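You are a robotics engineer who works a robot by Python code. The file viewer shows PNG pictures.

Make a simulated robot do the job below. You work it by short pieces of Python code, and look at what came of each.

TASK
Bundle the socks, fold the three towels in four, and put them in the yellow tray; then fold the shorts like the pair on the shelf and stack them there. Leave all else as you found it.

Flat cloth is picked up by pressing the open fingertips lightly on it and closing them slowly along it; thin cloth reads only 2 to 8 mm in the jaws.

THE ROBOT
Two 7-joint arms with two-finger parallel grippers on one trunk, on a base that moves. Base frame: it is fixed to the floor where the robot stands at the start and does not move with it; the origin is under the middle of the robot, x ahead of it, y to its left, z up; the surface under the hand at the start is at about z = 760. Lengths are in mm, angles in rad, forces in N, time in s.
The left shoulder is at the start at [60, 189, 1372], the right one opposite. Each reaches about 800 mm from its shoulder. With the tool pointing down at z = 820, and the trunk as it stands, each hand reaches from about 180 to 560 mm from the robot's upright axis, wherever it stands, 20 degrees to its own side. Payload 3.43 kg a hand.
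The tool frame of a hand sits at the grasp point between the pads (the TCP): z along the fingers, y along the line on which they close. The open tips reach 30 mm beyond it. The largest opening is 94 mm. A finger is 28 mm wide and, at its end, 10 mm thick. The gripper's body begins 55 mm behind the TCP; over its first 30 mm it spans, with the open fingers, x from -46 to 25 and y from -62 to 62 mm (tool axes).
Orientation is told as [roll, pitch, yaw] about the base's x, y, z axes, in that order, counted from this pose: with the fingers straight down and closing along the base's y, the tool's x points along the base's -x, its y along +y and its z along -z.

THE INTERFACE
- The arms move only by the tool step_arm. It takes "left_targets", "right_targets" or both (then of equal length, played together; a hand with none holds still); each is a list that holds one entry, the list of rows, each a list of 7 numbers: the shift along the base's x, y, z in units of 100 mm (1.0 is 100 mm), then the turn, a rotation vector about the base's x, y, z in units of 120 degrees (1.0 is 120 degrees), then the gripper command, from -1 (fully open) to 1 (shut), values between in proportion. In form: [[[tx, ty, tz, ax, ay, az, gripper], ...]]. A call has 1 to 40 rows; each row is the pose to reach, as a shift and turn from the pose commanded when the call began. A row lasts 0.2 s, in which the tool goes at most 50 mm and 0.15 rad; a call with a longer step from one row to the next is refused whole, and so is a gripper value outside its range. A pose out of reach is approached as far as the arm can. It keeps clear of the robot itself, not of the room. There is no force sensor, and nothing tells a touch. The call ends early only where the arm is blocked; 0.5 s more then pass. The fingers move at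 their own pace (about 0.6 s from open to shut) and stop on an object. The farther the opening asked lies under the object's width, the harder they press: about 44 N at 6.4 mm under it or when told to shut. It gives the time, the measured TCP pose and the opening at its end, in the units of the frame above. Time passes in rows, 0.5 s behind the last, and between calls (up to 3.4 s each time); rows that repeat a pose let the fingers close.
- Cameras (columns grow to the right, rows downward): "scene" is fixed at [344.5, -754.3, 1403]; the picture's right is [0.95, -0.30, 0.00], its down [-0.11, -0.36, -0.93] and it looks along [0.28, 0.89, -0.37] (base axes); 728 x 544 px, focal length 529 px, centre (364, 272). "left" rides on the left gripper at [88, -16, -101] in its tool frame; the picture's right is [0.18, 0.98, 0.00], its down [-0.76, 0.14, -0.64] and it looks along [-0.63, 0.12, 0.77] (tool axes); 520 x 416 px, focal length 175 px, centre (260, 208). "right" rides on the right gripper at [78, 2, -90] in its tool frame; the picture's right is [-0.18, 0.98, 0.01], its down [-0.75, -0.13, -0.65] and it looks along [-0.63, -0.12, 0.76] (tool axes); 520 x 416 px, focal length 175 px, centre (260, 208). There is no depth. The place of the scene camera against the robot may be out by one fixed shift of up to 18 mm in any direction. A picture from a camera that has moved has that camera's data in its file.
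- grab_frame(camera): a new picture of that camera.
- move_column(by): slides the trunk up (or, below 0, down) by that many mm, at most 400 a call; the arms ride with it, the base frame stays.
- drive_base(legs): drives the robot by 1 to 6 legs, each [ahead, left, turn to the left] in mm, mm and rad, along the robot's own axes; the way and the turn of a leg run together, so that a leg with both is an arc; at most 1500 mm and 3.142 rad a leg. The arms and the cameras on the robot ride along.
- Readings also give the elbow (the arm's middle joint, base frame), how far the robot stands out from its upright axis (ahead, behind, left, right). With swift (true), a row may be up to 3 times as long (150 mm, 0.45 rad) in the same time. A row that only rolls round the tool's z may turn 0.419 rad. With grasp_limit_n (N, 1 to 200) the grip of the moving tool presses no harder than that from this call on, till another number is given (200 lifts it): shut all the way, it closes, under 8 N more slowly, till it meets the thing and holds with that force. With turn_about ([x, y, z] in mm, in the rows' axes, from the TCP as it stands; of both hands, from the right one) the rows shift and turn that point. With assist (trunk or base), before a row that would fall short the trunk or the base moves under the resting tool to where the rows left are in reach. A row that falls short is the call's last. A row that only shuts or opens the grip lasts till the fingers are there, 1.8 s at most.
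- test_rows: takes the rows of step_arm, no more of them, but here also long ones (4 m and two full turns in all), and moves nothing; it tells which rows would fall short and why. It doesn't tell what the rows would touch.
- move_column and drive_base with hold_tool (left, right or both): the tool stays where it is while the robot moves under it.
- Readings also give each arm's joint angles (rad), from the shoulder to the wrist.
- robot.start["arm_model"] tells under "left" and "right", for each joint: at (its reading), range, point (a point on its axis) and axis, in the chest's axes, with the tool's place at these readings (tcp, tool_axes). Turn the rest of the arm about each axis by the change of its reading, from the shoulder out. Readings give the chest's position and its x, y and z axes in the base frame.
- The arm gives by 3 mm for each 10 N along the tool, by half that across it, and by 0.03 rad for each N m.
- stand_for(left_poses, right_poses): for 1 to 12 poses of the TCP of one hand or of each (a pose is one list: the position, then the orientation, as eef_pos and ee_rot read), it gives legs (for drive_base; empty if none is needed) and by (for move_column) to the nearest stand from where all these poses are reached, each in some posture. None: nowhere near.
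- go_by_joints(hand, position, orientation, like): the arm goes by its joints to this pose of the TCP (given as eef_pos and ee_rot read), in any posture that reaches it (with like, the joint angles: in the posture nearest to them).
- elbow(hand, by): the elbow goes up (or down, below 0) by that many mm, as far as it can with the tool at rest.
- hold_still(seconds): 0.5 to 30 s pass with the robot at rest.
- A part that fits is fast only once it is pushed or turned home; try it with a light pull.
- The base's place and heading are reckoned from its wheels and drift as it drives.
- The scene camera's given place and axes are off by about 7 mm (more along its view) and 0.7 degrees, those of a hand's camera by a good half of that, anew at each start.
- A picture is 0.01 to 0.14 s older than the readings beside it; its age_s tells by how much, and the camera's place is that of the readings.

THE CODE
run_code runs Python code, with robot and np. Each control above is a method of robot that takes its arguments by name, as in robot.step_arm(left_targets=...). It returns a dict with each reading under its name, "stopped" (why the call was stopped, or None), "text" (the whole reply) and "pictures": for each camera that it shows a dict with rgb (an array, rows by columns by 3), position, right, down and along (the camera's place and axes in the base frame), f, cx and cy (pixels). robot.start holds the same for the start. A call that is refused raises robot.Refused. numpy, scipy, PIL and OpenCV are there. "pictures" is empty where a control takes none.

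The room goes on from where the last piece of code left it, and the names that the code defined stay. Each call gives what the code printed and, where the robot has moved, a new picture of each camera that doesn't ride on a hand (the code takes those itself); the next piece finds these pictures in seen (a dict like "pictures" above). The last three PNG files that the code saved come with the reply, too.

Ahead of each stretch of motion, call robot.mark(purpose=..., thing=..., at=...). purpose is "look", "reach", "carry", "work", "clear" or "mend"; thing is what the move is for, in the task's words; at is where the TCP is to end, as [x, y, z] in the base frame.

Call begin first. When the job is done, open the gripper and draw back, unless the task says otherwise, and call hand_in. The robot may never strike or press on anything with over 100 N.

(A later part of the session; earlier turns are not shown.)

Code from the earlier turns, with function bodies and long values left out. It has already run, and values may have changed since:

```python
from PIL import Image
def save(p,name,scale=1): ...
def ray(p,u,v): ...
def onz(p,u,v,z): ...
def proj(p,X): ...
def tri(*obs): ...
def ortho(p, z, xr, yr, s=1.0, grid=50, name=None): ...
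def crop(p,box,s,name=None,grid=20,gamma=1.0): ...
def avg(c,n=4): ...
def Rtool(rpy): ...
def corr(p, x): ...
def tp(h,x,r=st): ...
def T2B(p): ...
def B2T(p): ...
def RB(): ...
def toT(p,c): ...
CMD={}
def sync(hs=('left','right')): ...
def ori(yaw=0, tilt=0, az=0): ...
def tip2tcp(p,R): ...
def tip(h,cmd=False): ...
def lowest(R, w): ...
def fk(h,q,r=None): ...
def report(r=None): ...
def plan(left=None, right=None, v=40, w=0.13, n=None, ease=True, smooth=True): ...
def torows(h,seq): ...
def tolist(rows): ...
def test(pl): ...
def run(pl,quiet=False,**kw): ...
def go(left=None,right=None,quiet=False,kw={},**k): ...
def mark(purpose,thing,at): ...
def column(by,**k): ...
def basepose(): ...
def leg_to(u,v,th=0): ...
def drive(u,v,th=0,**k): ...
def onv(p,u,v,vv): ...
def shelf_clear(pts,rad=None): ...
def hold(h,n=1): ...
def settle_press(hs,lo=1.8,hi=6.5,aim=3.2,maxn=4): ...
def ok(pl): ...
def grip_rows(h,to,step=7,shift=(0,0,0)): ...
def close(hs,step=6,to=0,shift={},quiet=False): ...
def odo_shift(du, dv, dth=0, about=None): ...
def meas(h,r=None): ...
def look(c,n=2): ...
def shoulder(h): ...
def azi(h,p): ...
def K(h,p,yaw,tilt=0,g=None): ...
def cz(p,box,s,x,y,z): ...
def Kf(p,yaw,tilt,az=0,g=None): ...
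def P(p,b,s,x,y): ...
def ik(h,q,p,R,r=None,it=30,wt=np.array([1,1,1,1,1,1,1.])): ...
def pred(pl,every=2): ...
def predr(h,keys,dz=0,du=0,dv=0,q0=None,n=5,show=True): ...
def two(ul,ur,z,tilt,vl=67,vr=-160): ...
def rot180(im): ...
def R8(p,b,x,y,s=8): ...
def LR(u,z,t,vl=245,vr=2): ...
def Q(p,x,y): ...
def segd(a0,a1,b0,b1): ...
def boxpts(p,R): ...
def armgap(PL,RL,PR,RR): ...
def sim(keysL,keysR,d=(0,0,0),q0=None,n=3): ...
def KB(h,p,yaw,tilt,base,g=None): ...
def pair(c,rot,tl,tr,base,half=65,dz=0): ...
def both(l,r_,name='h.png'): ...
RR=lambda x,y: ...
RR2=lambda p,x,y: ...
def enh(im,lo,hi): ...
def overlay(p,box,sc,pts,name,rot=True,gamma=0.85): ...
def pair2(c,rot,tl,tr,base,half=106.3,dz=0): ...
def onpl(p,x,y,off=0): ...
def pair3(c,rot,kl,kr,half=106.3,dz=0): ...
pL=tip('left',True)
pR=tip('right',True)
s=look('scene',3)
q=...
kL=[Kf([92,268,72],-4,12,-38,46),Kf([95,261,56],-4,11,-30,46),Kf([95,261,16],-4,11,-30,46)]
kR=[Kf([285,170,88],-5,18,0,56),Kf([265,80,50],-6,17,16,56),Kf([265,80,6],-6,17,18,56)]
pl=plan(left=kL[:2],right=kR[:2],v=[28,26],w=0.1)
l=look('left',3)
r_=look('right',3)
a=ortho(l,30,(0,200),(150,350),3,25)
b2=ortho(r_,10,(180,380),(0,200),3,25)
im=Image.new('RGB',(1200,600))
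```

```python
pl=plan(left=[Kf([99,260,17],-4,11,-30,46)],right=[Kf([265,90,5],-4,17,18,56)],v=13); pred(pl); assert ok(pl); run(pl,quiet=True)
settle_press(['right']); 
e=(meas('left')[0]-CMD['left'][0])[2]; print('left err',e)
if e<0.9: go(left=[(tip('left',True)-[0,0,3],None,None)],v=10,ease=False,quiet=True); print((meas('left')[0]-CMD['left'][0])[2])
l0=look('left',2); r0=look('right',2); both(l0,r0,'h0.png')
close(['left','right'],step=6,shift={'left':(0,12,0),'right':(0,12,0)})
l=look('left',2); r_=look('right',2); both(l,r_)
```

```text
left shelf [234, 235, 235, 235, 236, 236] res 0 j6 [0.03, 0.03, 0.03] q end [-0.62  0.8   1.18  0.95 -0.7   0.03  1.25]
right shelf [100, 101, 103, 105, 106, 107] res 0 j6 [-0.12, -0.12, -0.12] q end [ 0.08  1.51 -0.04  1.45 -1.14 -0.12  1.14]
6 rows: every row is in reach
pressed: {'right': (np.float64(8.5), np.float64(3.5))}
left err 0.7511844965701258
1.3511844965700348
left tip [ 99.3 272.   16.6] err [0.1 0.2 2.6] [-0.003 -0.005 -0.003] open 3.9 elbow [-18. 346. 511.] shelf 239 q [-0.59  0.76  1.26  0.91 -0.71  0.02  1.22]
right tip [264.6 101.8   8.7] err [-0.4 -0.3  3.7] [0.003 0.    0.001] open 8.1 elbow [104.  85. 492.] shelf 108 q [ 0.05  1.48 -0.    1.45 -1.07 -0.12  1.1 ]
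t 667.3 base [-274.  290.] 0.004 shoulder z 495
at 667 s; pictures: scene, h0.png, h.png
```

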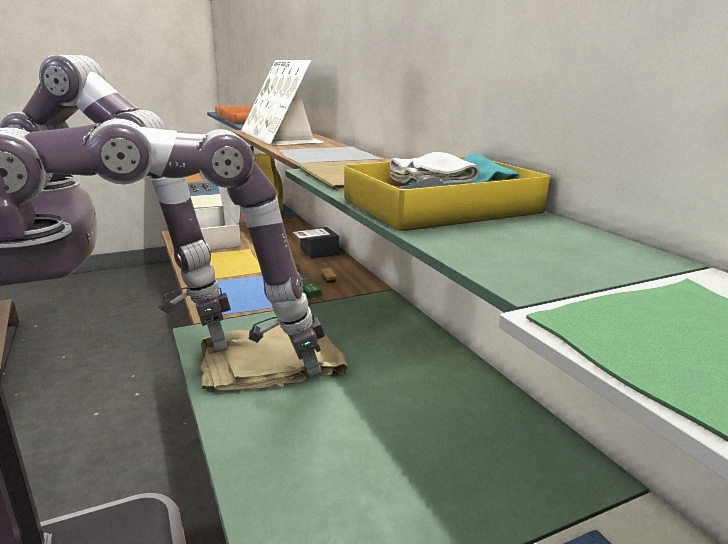

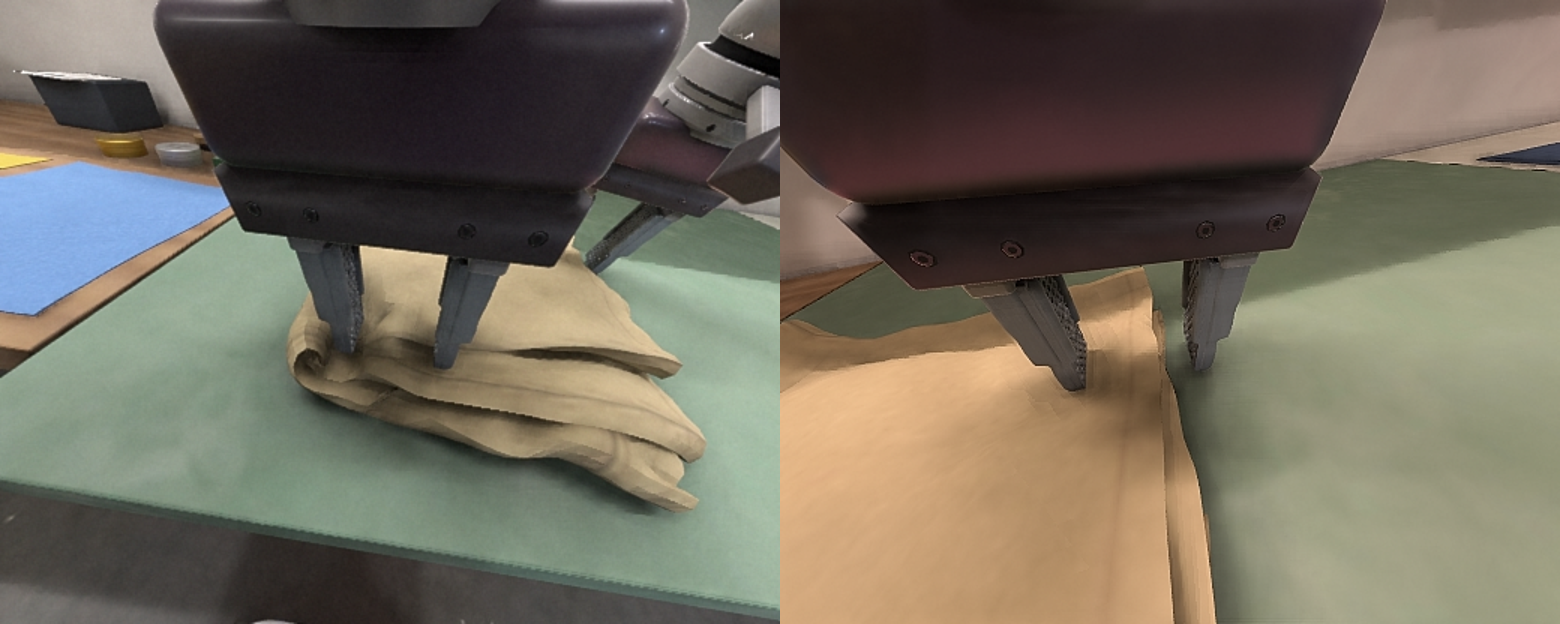

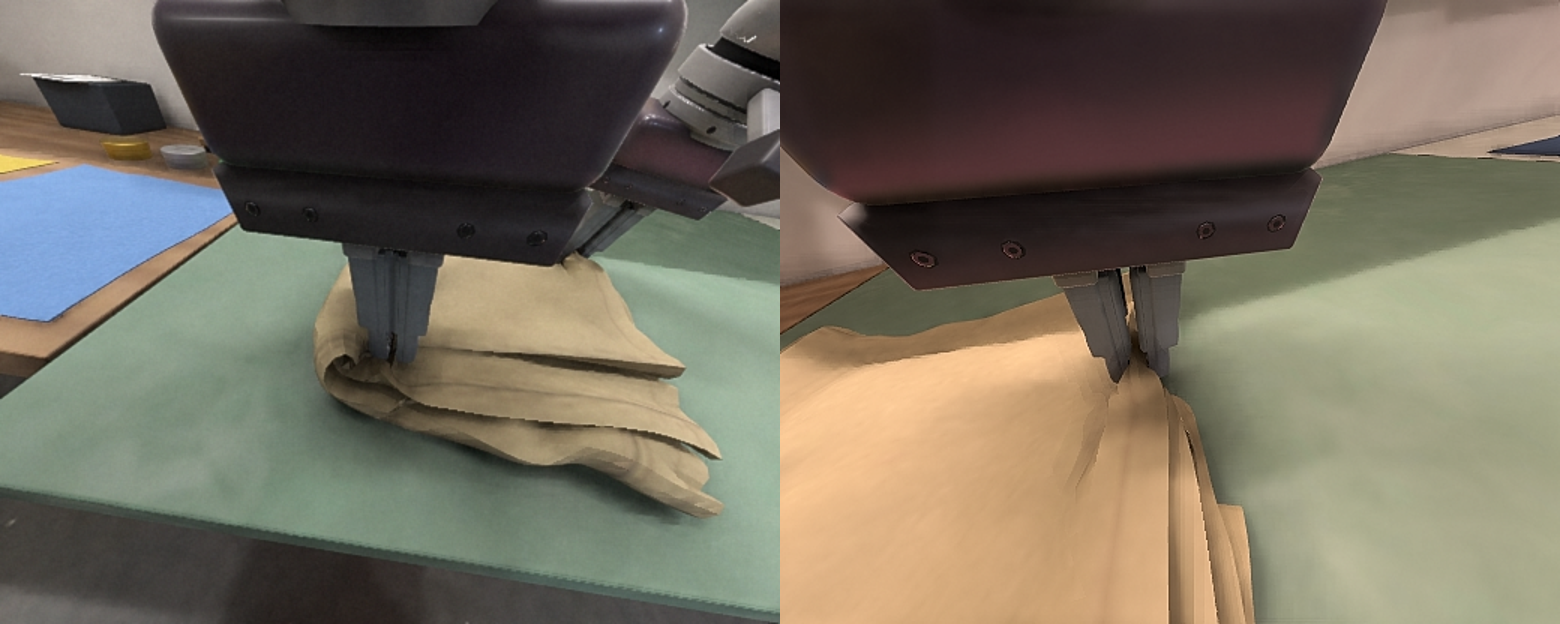

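```python
mark('work','shorts',[268,160,48])
kL=[Kf([99,280,38],-4,11,-30),Kf([100,310,58],-4,12,-36),Kf([101,338,58],-4,12,-42)]
kR=[Kf([265,108,38],-4,17,16),Kf([266,140,100],-4,18,10),Kf([268,185,140],-4,19,5)]
pl=plan(left=kL,right=kR,v=[12,18,18],w=0.08); pred(pl); assert ok(pl); run(pl)
l=look('left',2); r_=look('right',2); both(l,r_)
s=look('scene',3); crop(s,(180,270,380,410),5.5,'s.png',10,0.8)
```

```text
left shelf [236, 234, 233, 232, 231, 230, 229, 229, 227, 225, 224, 223] res 0 j6 [0.02, 0.01, -0.01, -0.04, -0.07, -0.1] q end [-0.37  0.57  1.24  1.2  -0.82 -0.1   1.13]
right shelf [107, 105, 103, 101, 100, 98, 97, 94, 90, 87, 84, 82] res 0 j6 [-0.11, -0.11, -0.09, -0.06, -0.02, 0.04] q end [-0.19  0.87  0.46  1.44 -0.68  0.05  0.93]
12 rows: every row is in reach
left tip [101.5 339.2  58.8] err [0.4 1.3 0.8] [-0.003 -0.004 -0.001] open 3.6 elbow [ -3. 397. 559.] shelf 226 q [-0.37  0.53  1.29  1.19 -0.79 -0.1   1.1 ]
right tip [267.6 185.7 139.5] err [-0.3  0.5 -0.5] [0.005 0.003 0.002] open 6.5 elbow [ 63. 153. 604.] shelf 84 q [-0.18  0.84  0.5   1.44 -0.64  0.04  0.89]
t 670.2 base [-274.  290.] 0.004 shoulder z 495
at 670 s; pictures: scene, h.png, s.png
```

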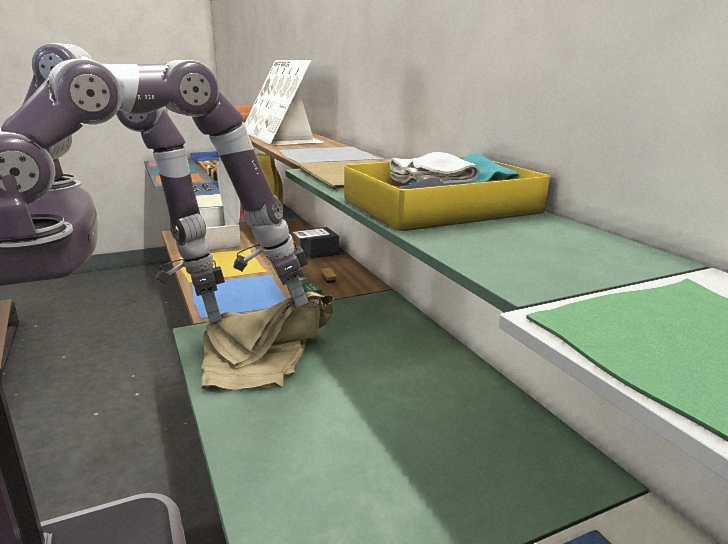

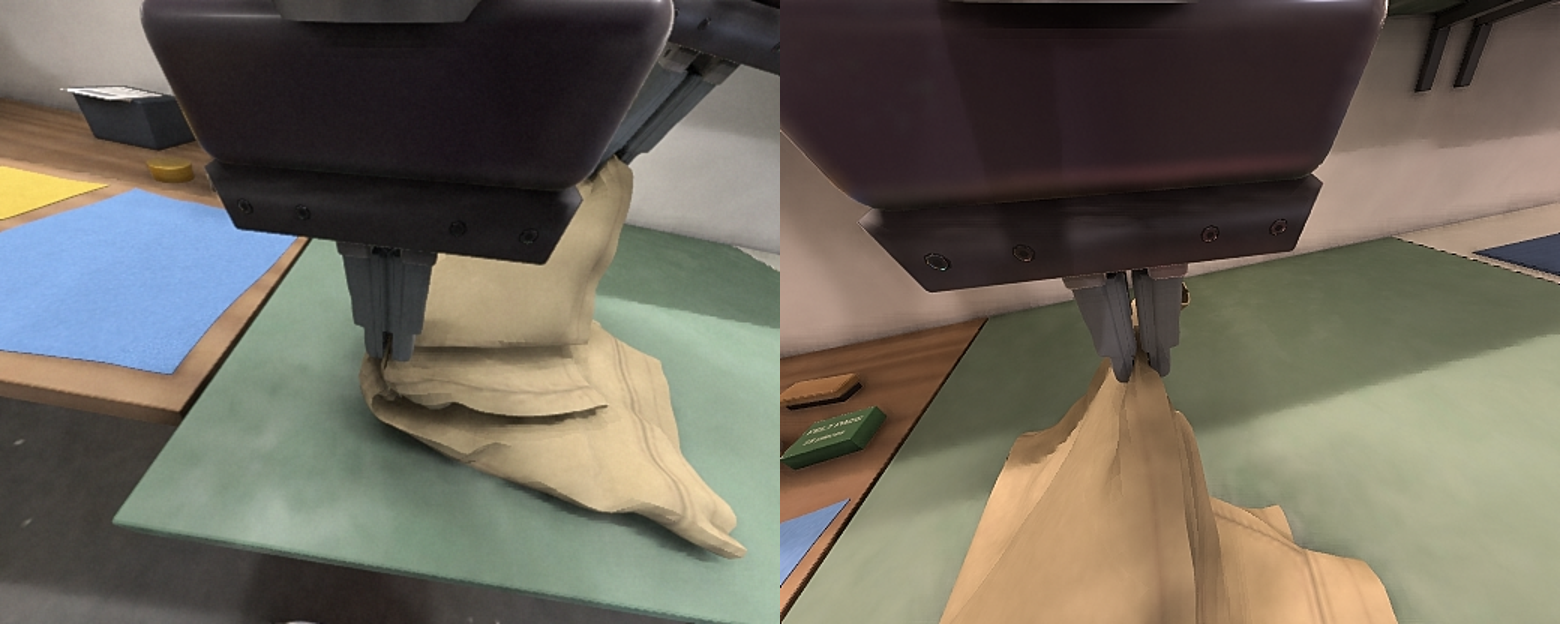

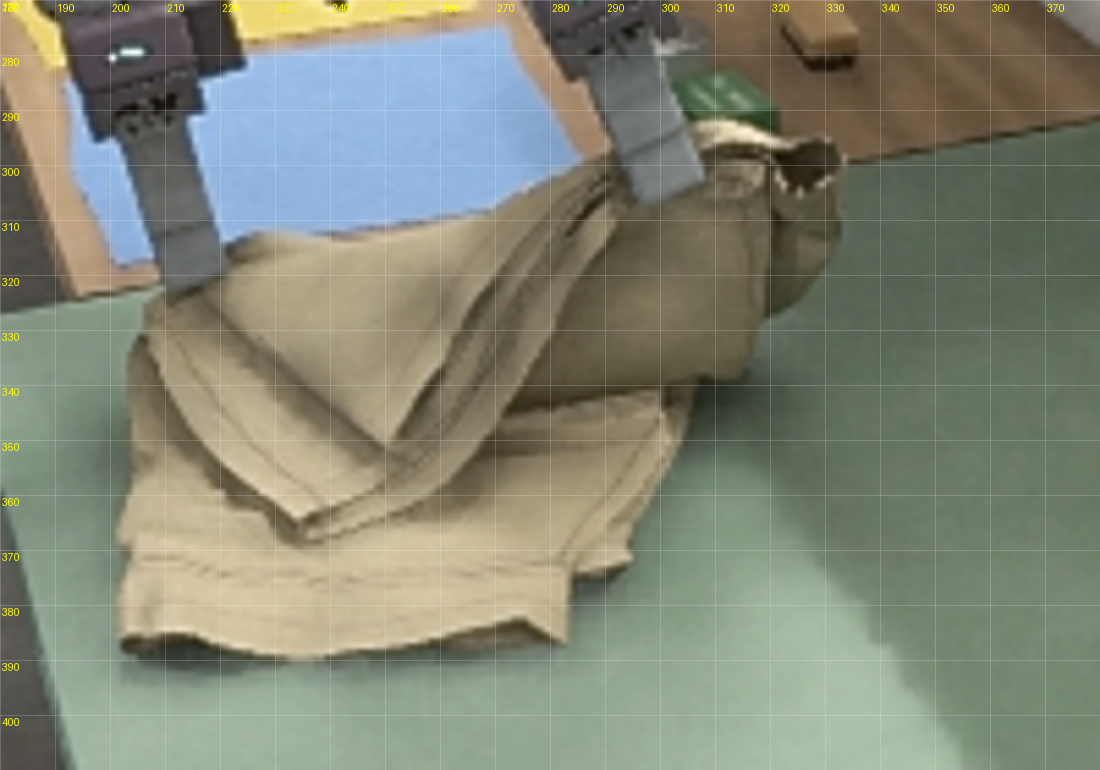

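```python
kL=[Kf([99,344,48],-4,12,-42),Kf([97,348,36],-4,12,-42)]
kR=[Kf([270,168,80],-4,18,6),Kf([272,156,22],-4,17,8)]
pl=plan(left=kL,right=kR,v=14,w=0.08); pred(pl); assert ok(pl); run(pl)
l=look('left',2); r_=look('right',2); both(l,r_)
s=look('scene',3); crop(s,(180,270,380,410),5.5,'s.png',10,0.8)
ortho(s,15,(0,420),(0,420),2.2,50,'o.png')
```

```text
left shelf [223, 224, 224, 225, 225, 226, 226, 227, 227, 228, 228] res 0 j6 [-0.1, -0.1, -0.11, -0.11, -0.11, -0.11] q end [-0.35  0.6   1.34  1.09 -0.79 -0.11  1.07]
right shelf [84, 87, 91, 95, 97, 99, 101, 102, 104, 105, 105] res 0 j6 [0.05, 0.04, 0.02, 0.01, -0.01, -0.01] q end [-0.11  1.29  0.34  1.23 -0.69 -0.01  0.87]
11 rows: every row is in reach
left tip [ 98.1 347.3  36.7] err [ 0.9 -0.6  0.7] [-0.006 -0.009 -0.002] open 3.9 elbow [ -6. 405. 538.] shelf 231 q [-0.35  0.57  1.38  1.07 -0.77 -0.12  1.04]
right tip [268.4 158.2  22. ] err [-3.6  2.1  0. ] [ 0.002 -0.     0.003] open 7.0 elbow [ 90. 136. 499.] shelf 109 q [-0.11  1.23  0.43  1.19 -0.67 -0.02  0.86]
t 672.8 base [-274.  290.] 0.004 shoulder z 495
at 673 s; pictures: scene, h.png, s.png, o.png
```

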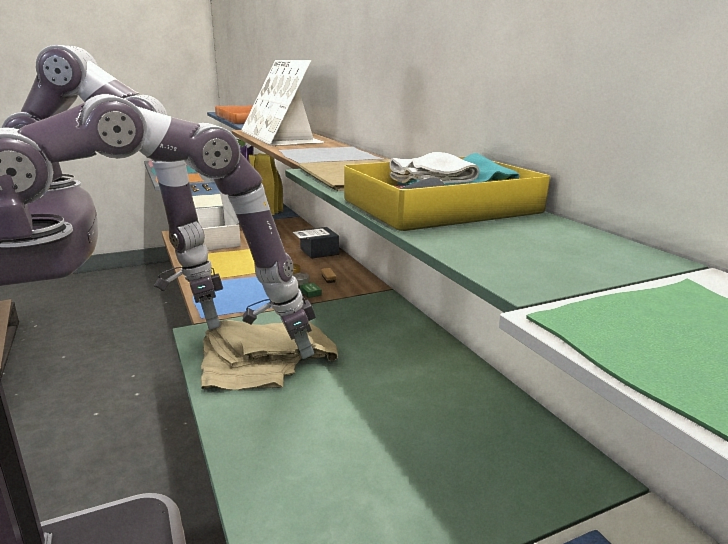

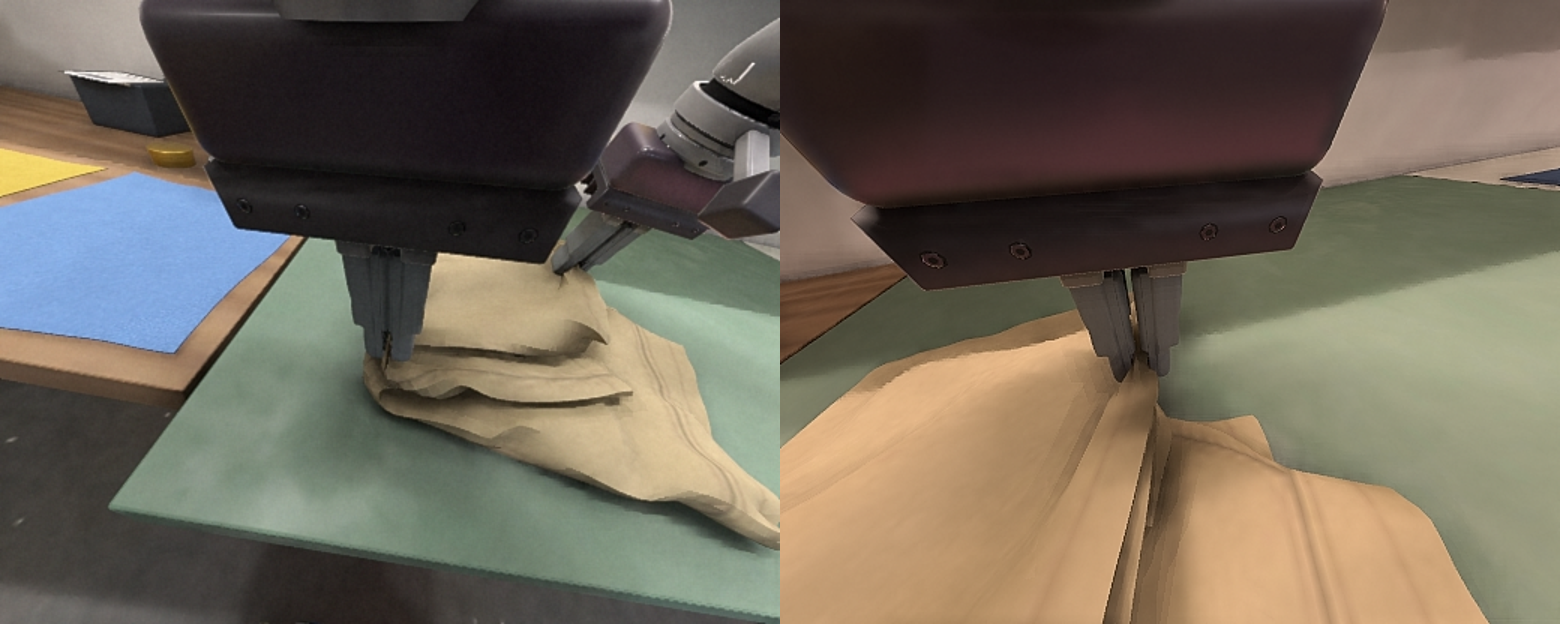

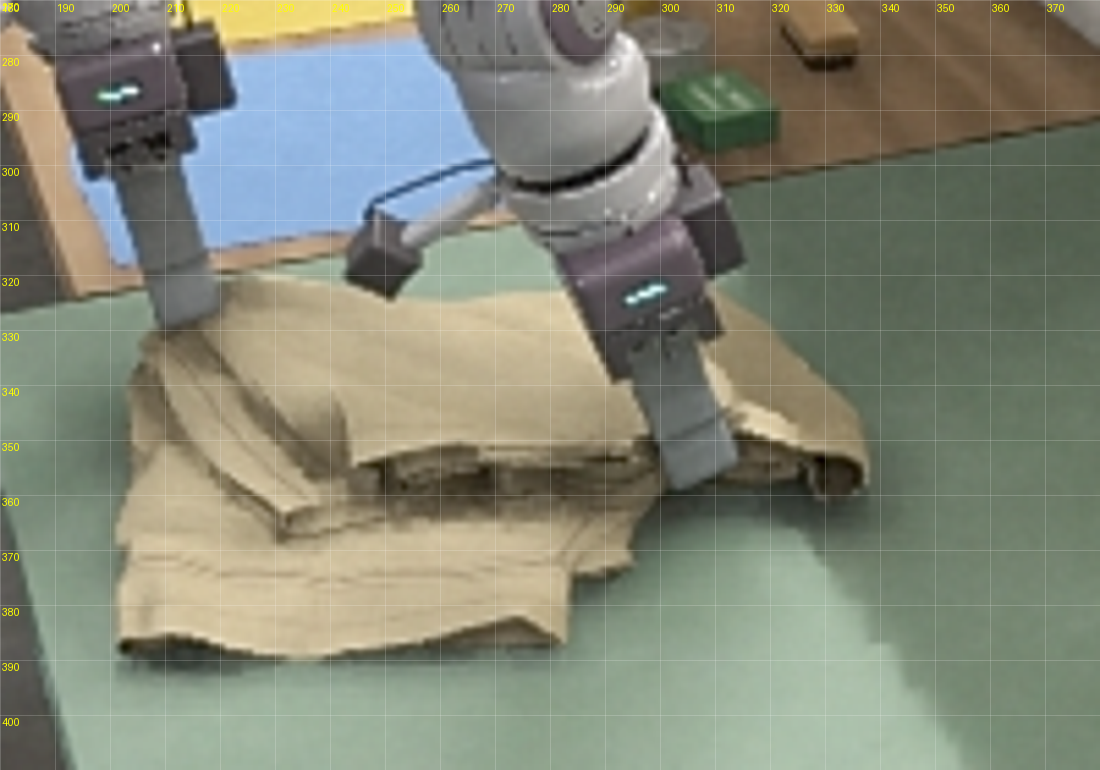

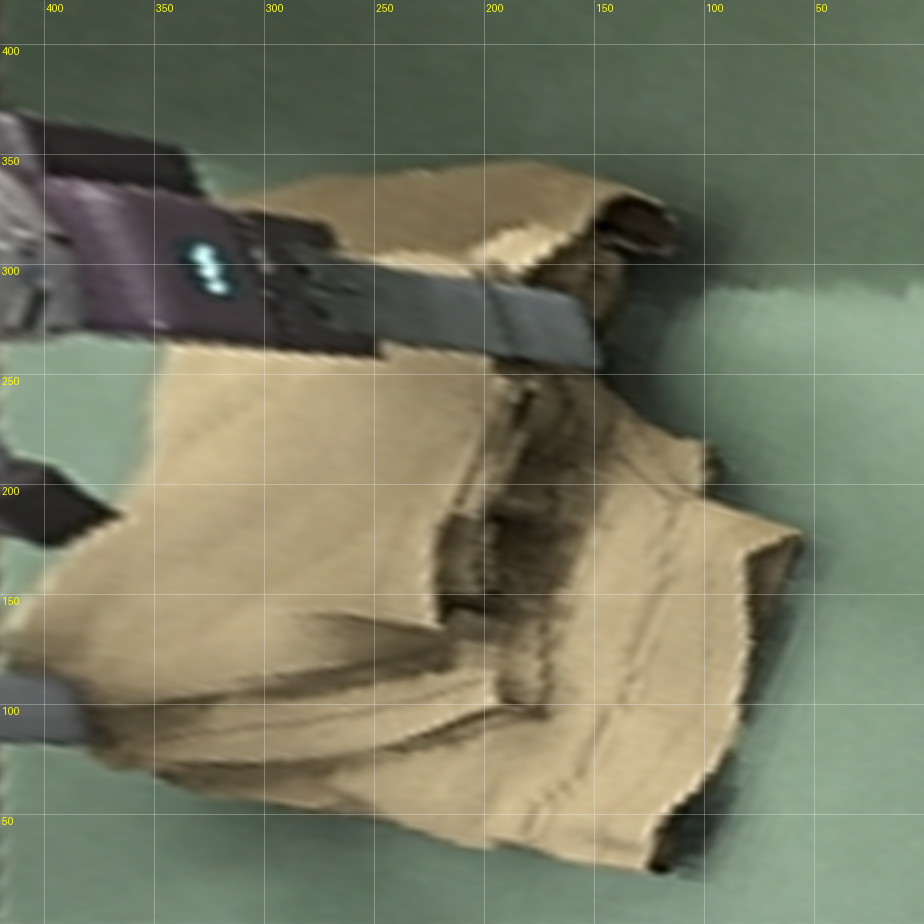

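```python
mark('reach','shorts',[290,285,40])
pR=tip('right')
kR=[(pR+[0,-2,2],CMD['right'][1],40),(pR+[2,0,45],CMD['right'][1],50),Kf([288,270,92],-12,19,-16,58)]
sim([(tip('left',True),CMD['left'][1])]*4,kR+[Kf([290,285,8],-12,19,-28)],n=6)
pl=plan(right=kR,v=[10,22,28],w=0.09); pred(pl); assert ok(pl); run(pl)
l=look('left',2); r_=look('right',3); both(l,r_)
s=look('scene',3); crop(s,(180,270,380,410),5.5,'s.png',10,0.8)
ortho(r_,20,(180,400),(80,380),3.3,25,'o.png')
```

```text
[ 97. 348.  36.] [268. 156.  24.] res 0 gap 136 115 shelf 108 qL [-0.3  1.1 -0.8 -0.1  1.1] qR [-0.1  1.2 -0.7 -0.   0.9]
[ 97. 348.  36.] [270. 158.  67.] res 0 gap 140 119 shelf 96 qL [-0.3  1.1 -0.8 -0.1  1.1] qR [-0.1  1.4 -0.7 -0.   0.9]
[ 97. 348.  36.] [288 270  92] res 0 gap 50 30 shelf 81 qL [-0.3  1.1 -0.8 -0.1  1.1] qR [-0.4  1.  -0.6  0.4  1.2]
[ 97. 348.  36.] [290 285   8] res 0 gap 45 19 shelf 87 qL [-0.3  1.1 -0.8 -0.1  1.1] qR [-0.5  0.7 -0.6  0.5  1.2]
right shelf [107, 108, 107, 100, 96, 94, 91, 87, 83, 81] res 0 j6 [-0.01, -0.01, 0.01, 0.16, 0.33] q end [-0.42  1.05  0.6   0.92 -0.62  0.37  1.18]
10 rows: every row is in reach
left tip [ 96.6 349.4  36.8] err [-0.6  1.5  0.8] [-0.001 -0.005 -0.001] open 3.6 elbow [ -5. 405. 538.] shelf 231 q [-0.35  0.57  1.38  1.07 -0.77 -0.11  1.04]
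right tip [287.1 271.2  91.8] err [-0.8  1.1 -0.2] [0.002 0.004 0.003] open 58.0 elbow [ 54. 221. 527.] shelf 82 q [-0.42  1.04  0.62  0.91 -0.61  0.37  1.18]
t 675.5 base [-274.  290.] 0.004 shoulder z 495
at 676 s; pictures: scene, h.png, s.png, o.png
```

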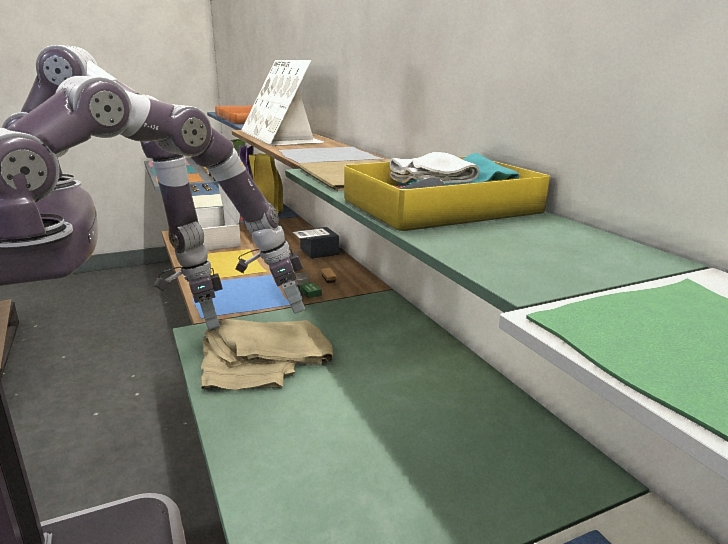

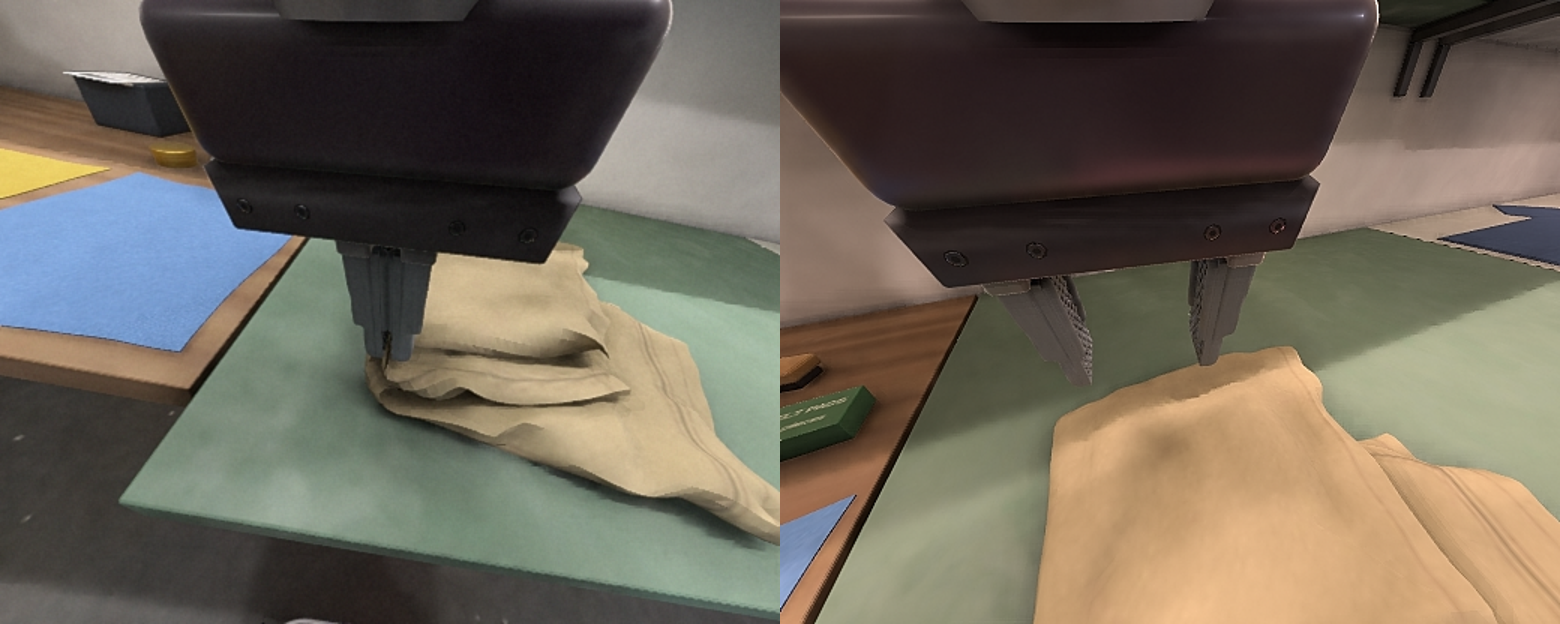

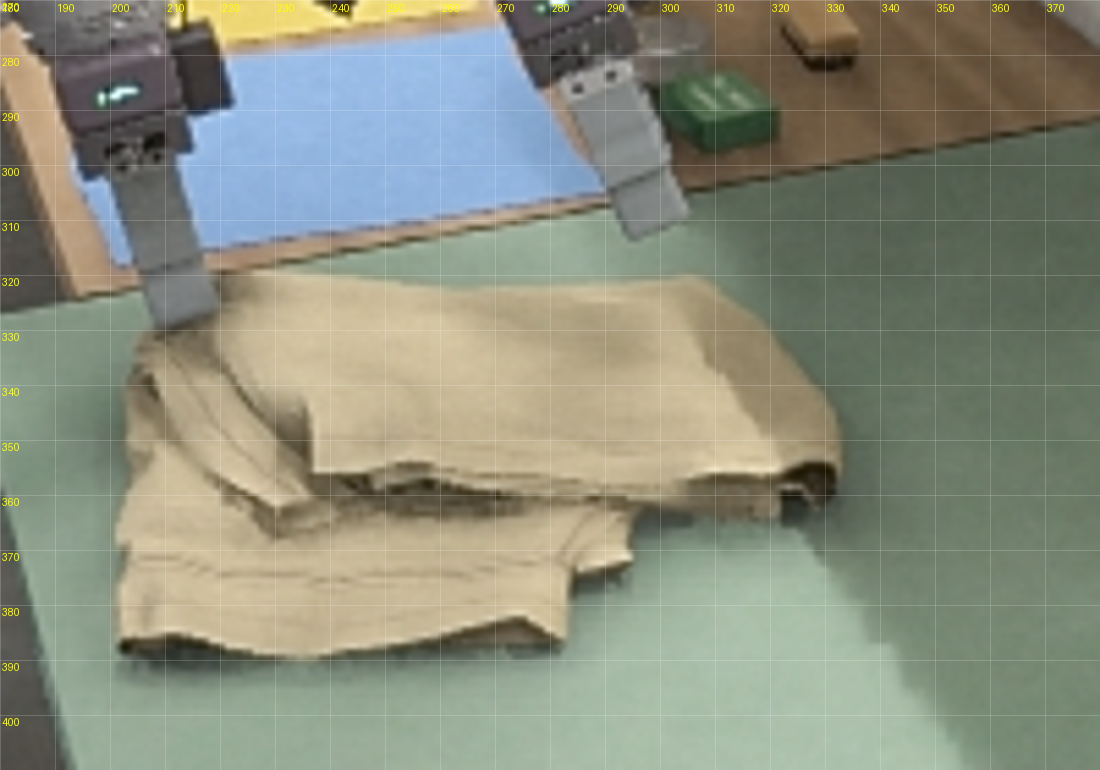

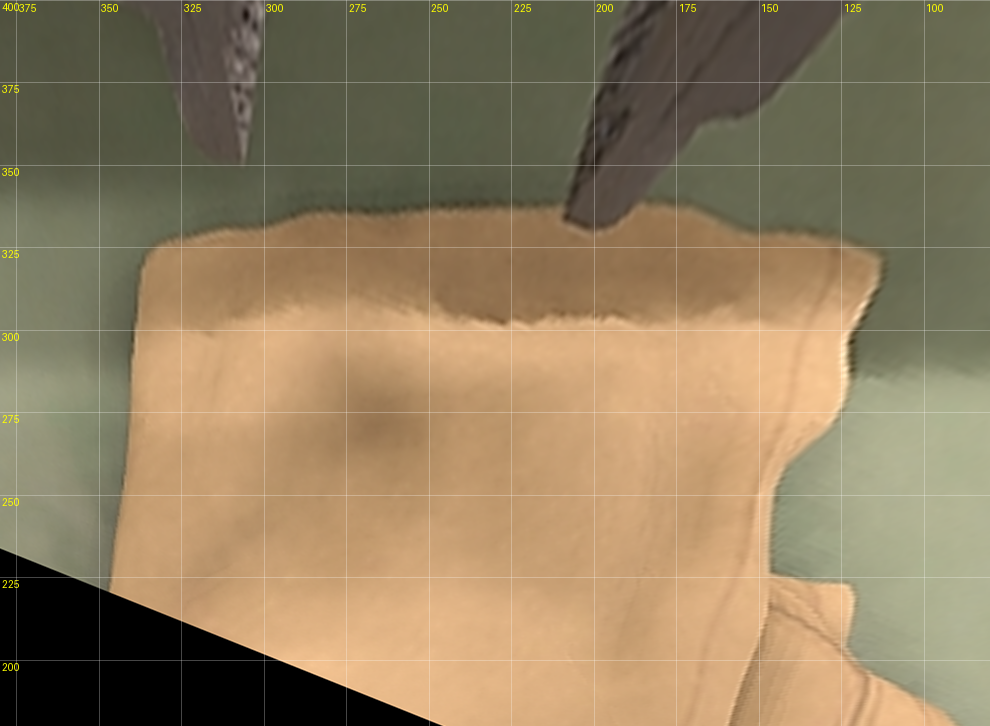

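```python
for tl,az in[(12,-42),(18,-30),(22,-26)]:
    kl=Kf([97,348,36],-4,tl,az)
    sim([kl,kl],[Kf([285,318,55],-6,18,-30),Kf([285,320,8],-6,18,-34)],n=6)
```

```text
[ 97 348  36] [285 318  55] res 0 gap 21 23 shelf 83 qL [-0.3  1.1 -0.8 -0.1  1.1] qR [-0.5  0.7 -0.5  0.6  1. ]
[ 97 348  36] [285 320   8] res 0 gap 20 15 shelf 98 qL [-0.3  1.1 -0.8 -0.1  1.1] qR [-0.5  0.5 -0.5  0.7  1. ]
[ 97 348  36] [285 318  55] res 2 gap 41 31 shelf 83 qL [-0.4  0.9 -0.3 -0.2  0.6] qR [-0.5  0.7 -0.5  0.6  1. ]
[ 97 348  36] [285 320   8] res 0 gap 39 26 shelf 98 qL [-0.4  0.9 -0.3 -0.2  0.6] qR [-0.5  0.5 -0.5  0.7  1. ]
[ 97 348  36] [285 318  55] res 2 gap 42 33 shelf 83 qL [-0.4  0.9 -0.1 -0.3  0.4] qR [-0.5  0.7 -0.5  0.6  1. ]
[ 97 348  36] [285 320   8] res 0 gap 39 34 shelf 98 qL [-0.4  0.9 -0.1 -0.3  0.4] qR [-0.5  0.5 -0.5  0.7  1. ]
at 676 s; pictures: none, as the robot has not moved
```

```python
kl=Kf([97,348,36],-4,18,-30)
pl=plan(left=[kl,kl],right=[Kf([285,316,55],-6,19,-28,56),Kf([285,319,10],-6,19,-32,56)],v=[22,13],w=0.08); pred(pl); assert ok(pl); run(pl,quiet=True)
settle_press(['right'])
r0=look('right',2)
close(['right'],step=6,shift={'right':(-1,-9,0)})
r_=look('right',2); both(r0,r_)
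s=look('scene',3); crop(s,(180,270,380,410),5.5,'s.png',10,0.8)
```

```text
left shelf [233, 243, 252, 258, 258, 258, 258, 258] res 4 j6 [-0.11, -0.12, -0.16, -0.16] q end [-0.37  0.45  1.66  0.87 -0.31 -0.16  0.61]
right shelf [84, 88, 95, 101, 107, 114, 120, 123] res 0 j6 [0.4, 0.52, 0.58, 0.62] q end [-0.54  1.57  0.3   0.55 -0.52  0.62  1.05]
8 rows: every row is in reach
pressed: {'right': (np.float64(10.0), np.float64(3.0))}
left tip [ 96.7 349.5  36.6] err [-0.3  1.5  0.6] [-0.001  0.003  0.001] open 3.6 elbow [-38. 413. 529.] shelf 260 q [-0.36  0.43  1.65  0.91 -0.31 -0.16  0.61]
right tip [284.9 313.2   9.6] err [0.7 3.3 2.5] [-0.002 -0.005  0.001] open 4.7 elbow [ 46. 254. 420.] shelf 124 q [-0.53  1.52  0.35  0.58 -0.55  0.6   1.08]
t 682.4 base [-274.  290.] 0.004 shoulder z 492
at 682 s; pictures: scene, h.png, s.png
```

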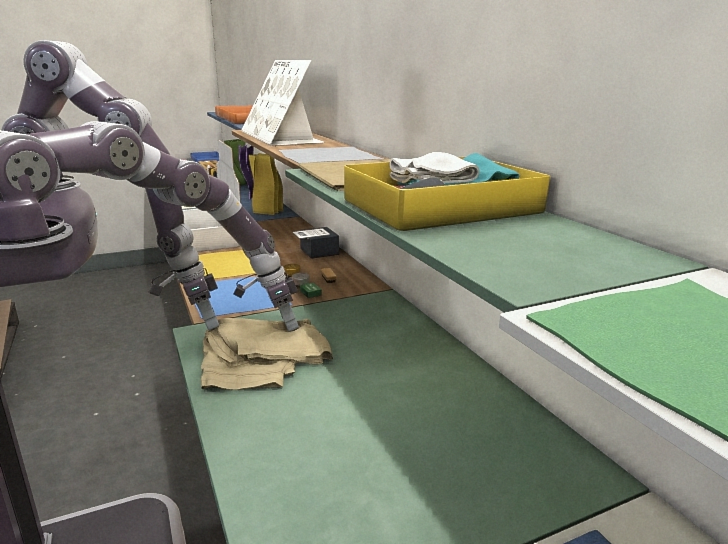

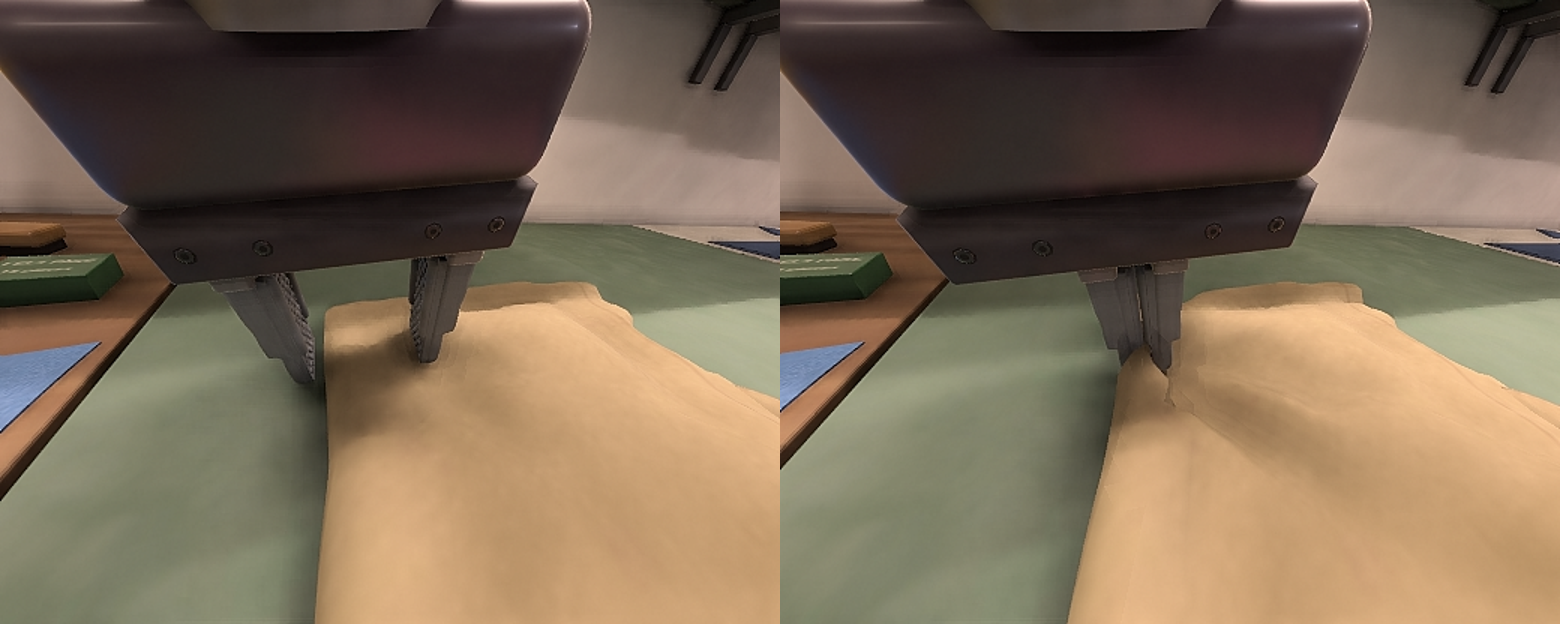

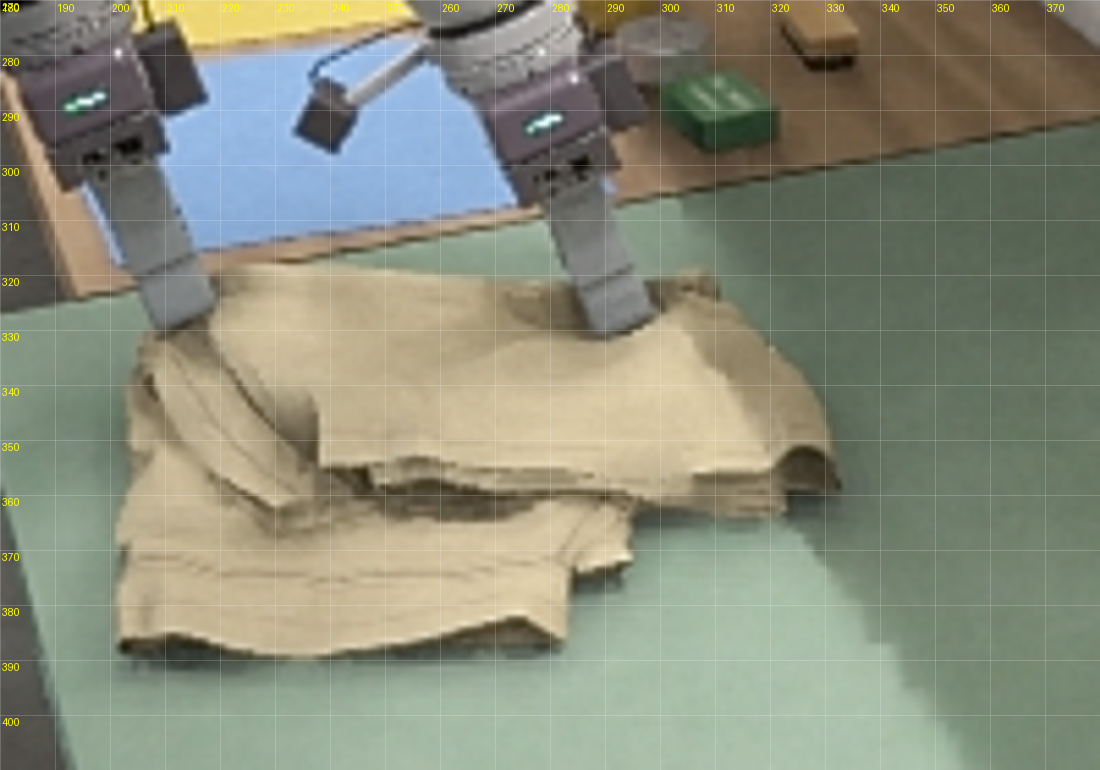

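```python
mark('carry','shorts',[180,320,320])
s1=s
kL=[Kf([97,347,42],-4,17,-30),Kf([92,340,70],-5,15,-32)]
kR=[Kf([285,313,36],-6,19,-28),Kf([276,311,110],-7,20,-15)]
sim(kL,kR,n=6)
pl=plan(left=kL,right=kR,v=[12,18],w=0.08); pred(pl); assert ok(pl); run(pl)
l=look('left',2); r_=look('right',2); both(l,r_)
s=look('scene',3); crop(s,(180,270,380,410),5.5,'s.png',10,0.8)
```

```text
[ 97 347  42] [285 313  36] res 0 gap 38 25 shelf 108 qL [-0.4  0.9 -0.3 -0.1  0.6] qR [-0.5  0.7 -0.6  0.6  1.1]
[ 92 340  70] [276 311 110] res 0 gap 36 24 shelf 89 qL [-0.4  1.1 -0.4 -0.1  0.7] qR [-0.5  0.9 -0.6  0.4  1.2]
left shelf [258, 256, 255, 253, 252, 250, 249, 248, 248] res 0 j6 [-0.16, -0.14, -0.12, -0.11, -0.1] q end [-0.4   0.35  1.5   1.12 -0.41 -0.1   0.73]
right shelf [122, 117, 112, 106, 101, 96, 92, 90, 89] res 0 j6 [0.59, 0.56, 0.5, 0.45, 0.42] q end [-0.51  1.    0.63  0.92 -0.63  0.42  1.18]
9 rows: every row is in reach
left tip [ 92.  340.4  70.5] err [-0.   0.4  0.5] [-0.    -0.001  0.003] open 3.6 elbow [-32. 403. 566.] shelf 249 q [-0.4   0.35  1.51  1.13 -0.36 -0.11  0.68]
right tip [275.8 311.1 109.9] err [-0.   0.3 -0.1] [-0.005  0.004  0.001] open 4.7 elbow [ 40. 244. 537.] shelf 89 q [-0.51  1.    0.63  0.91 -0.63  0.42  1.19]
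t 685.4 base [-274.  290.] 0.004 shoulder z 495
at 685 s; pictures: scene, h.png, s.png
```

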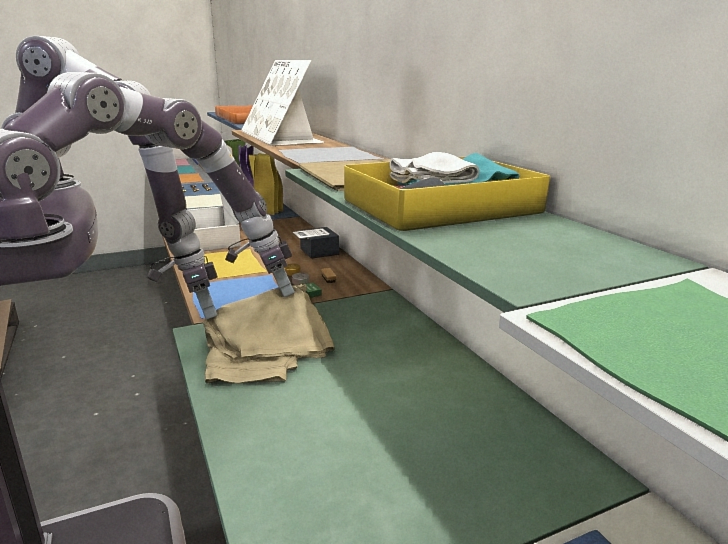

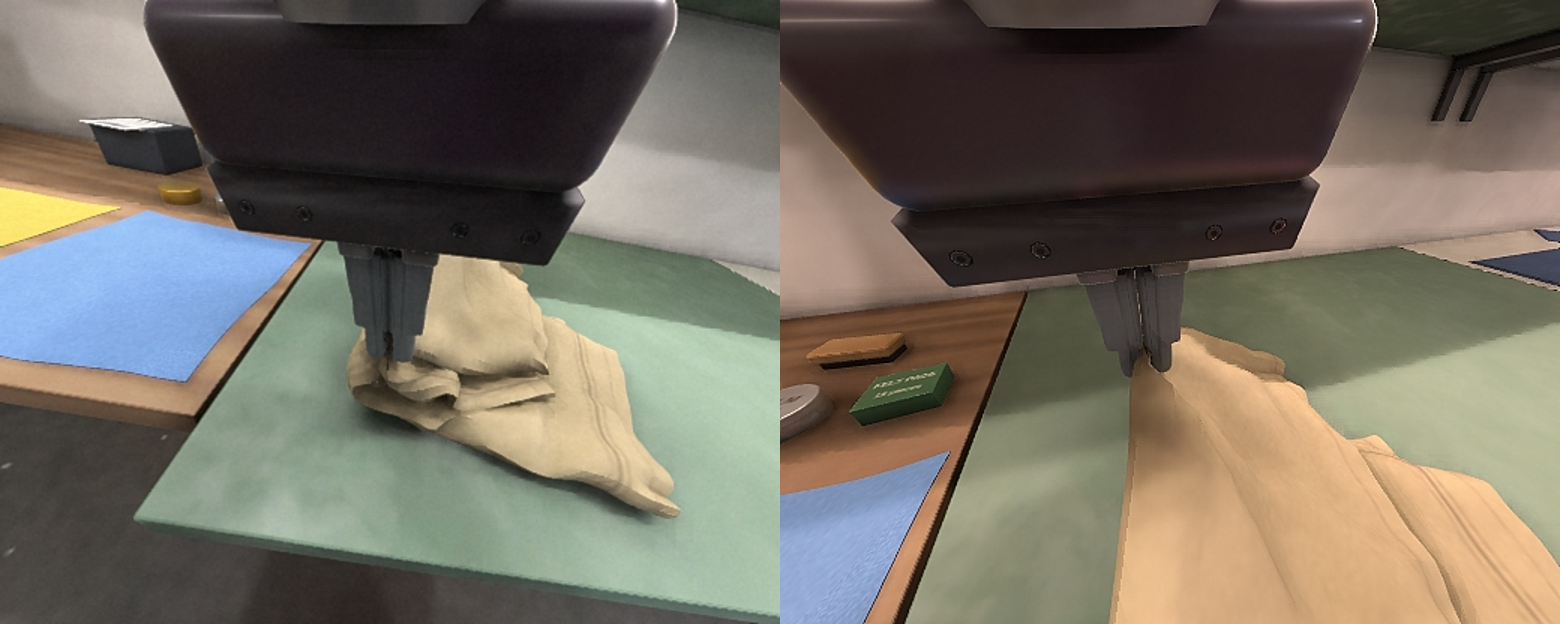

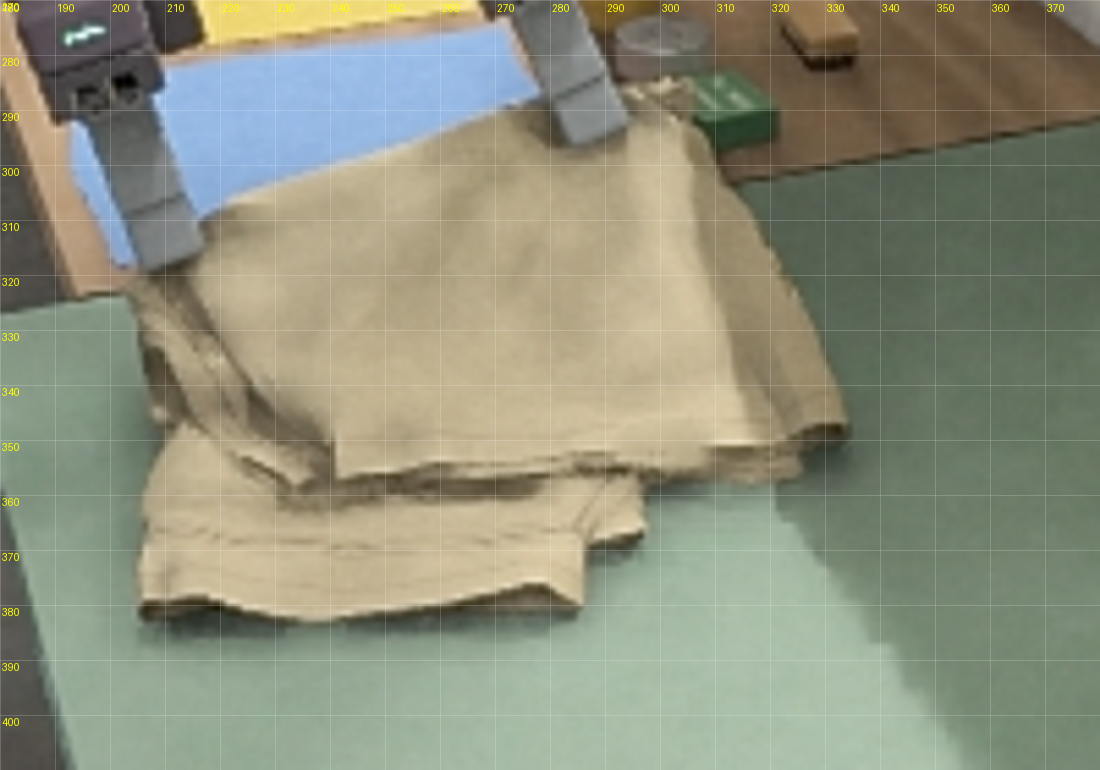

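```python
half=np.linalg.norm(tip('left')-tip('right'))/2; print(half)
def pair3(c,rot,kl,kr,half=half,dz=0,yo=(-87,-88)):
    a=np.radians(rot); e=np.array([-np.sin(a),np.cos(a),0])*np.sqrt(half**2-dz**2/4); c=np.array(c,float)
    return Kf(c+e-[0,0,dz/2],rot+yo[0],*kl),Kf(c-e+[0,0,dz/2],rot+yo[1],*kr)
kk=[pair3([180,305,150],80,(13,-32),(20,0),dz=20),pair3([176,285,215],76,(11,-30),(20,12))]
q=sim([k[0] for k in kk],[k[1] for k in kk],n=6)
pl=plan(left=[k[0] for k in kk],right=[k[1] for k in kk],v=18,w=0.08); pred(pl); assert ok(pl); run(pl,quiet=True)
column(155)
l=look('left',2); r_=look('right',2); both(l,r_)
s=look('scene',3); crop(s,(170,150,350,330),5.5,'s.png',10,0.8)
```

```text
95.11680776153526
[ 87. 321. 140.] [273. 289. 160.] res 0 gap 37 20 shelf 73 qL [-0.5  1.5 -0.5 -0.   0.8] qR [-0.4  1.1 -0.5  0.3  1.1]
[ 84. 308. 215.] [268. 262. 215.] res 0 gap 44 14 shelf 63 qL [-0.5  2.  -0.5  0.   0.9] qR [-0.3  1.4 -0.2  0.2  0.8]
left shelf [247, 243, 237, 232, 228, 224, 222, 220, 220, 220] res 0 j6 [-0.1, -0.07, -0.04, -0.02, -0.0] q end [-0.53  0.43  0.47  2.04 -0.54  0.    0.87]
right shelf [87, 84, 80, 76, 72, 68, 64, 63, 63, 63] res 0 j6 [0.4, 0.34, 0.28, 0.24, 0.22] q end [-0.34  0.63  0.57  1.38 -0.21  0.22  0.75]
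10 rows: every row is in reach
left tip [ 84.  308.4 369.4] err [0. 0. 0.] [0. 0. 0.] open 3.6 elbow [-31. 374. 866.] shelf 259 q [-0.53  0.42  0.46  2.06 -0.42  0.    0.75]
right tip [268.6 262.1 369. ] err [0. 0. 0.] [0. 0. 0.] open 4.7 elbow [ 30. 189. 806.] shelf 129 q [-0.34  0.67  0.48  1.46 -0.26  0.2   0.8 ]
t 690.7 base [-274.  290.] 0.004 shoulder z 647
at 693 s; pictures: scene, h.png, s.png
```

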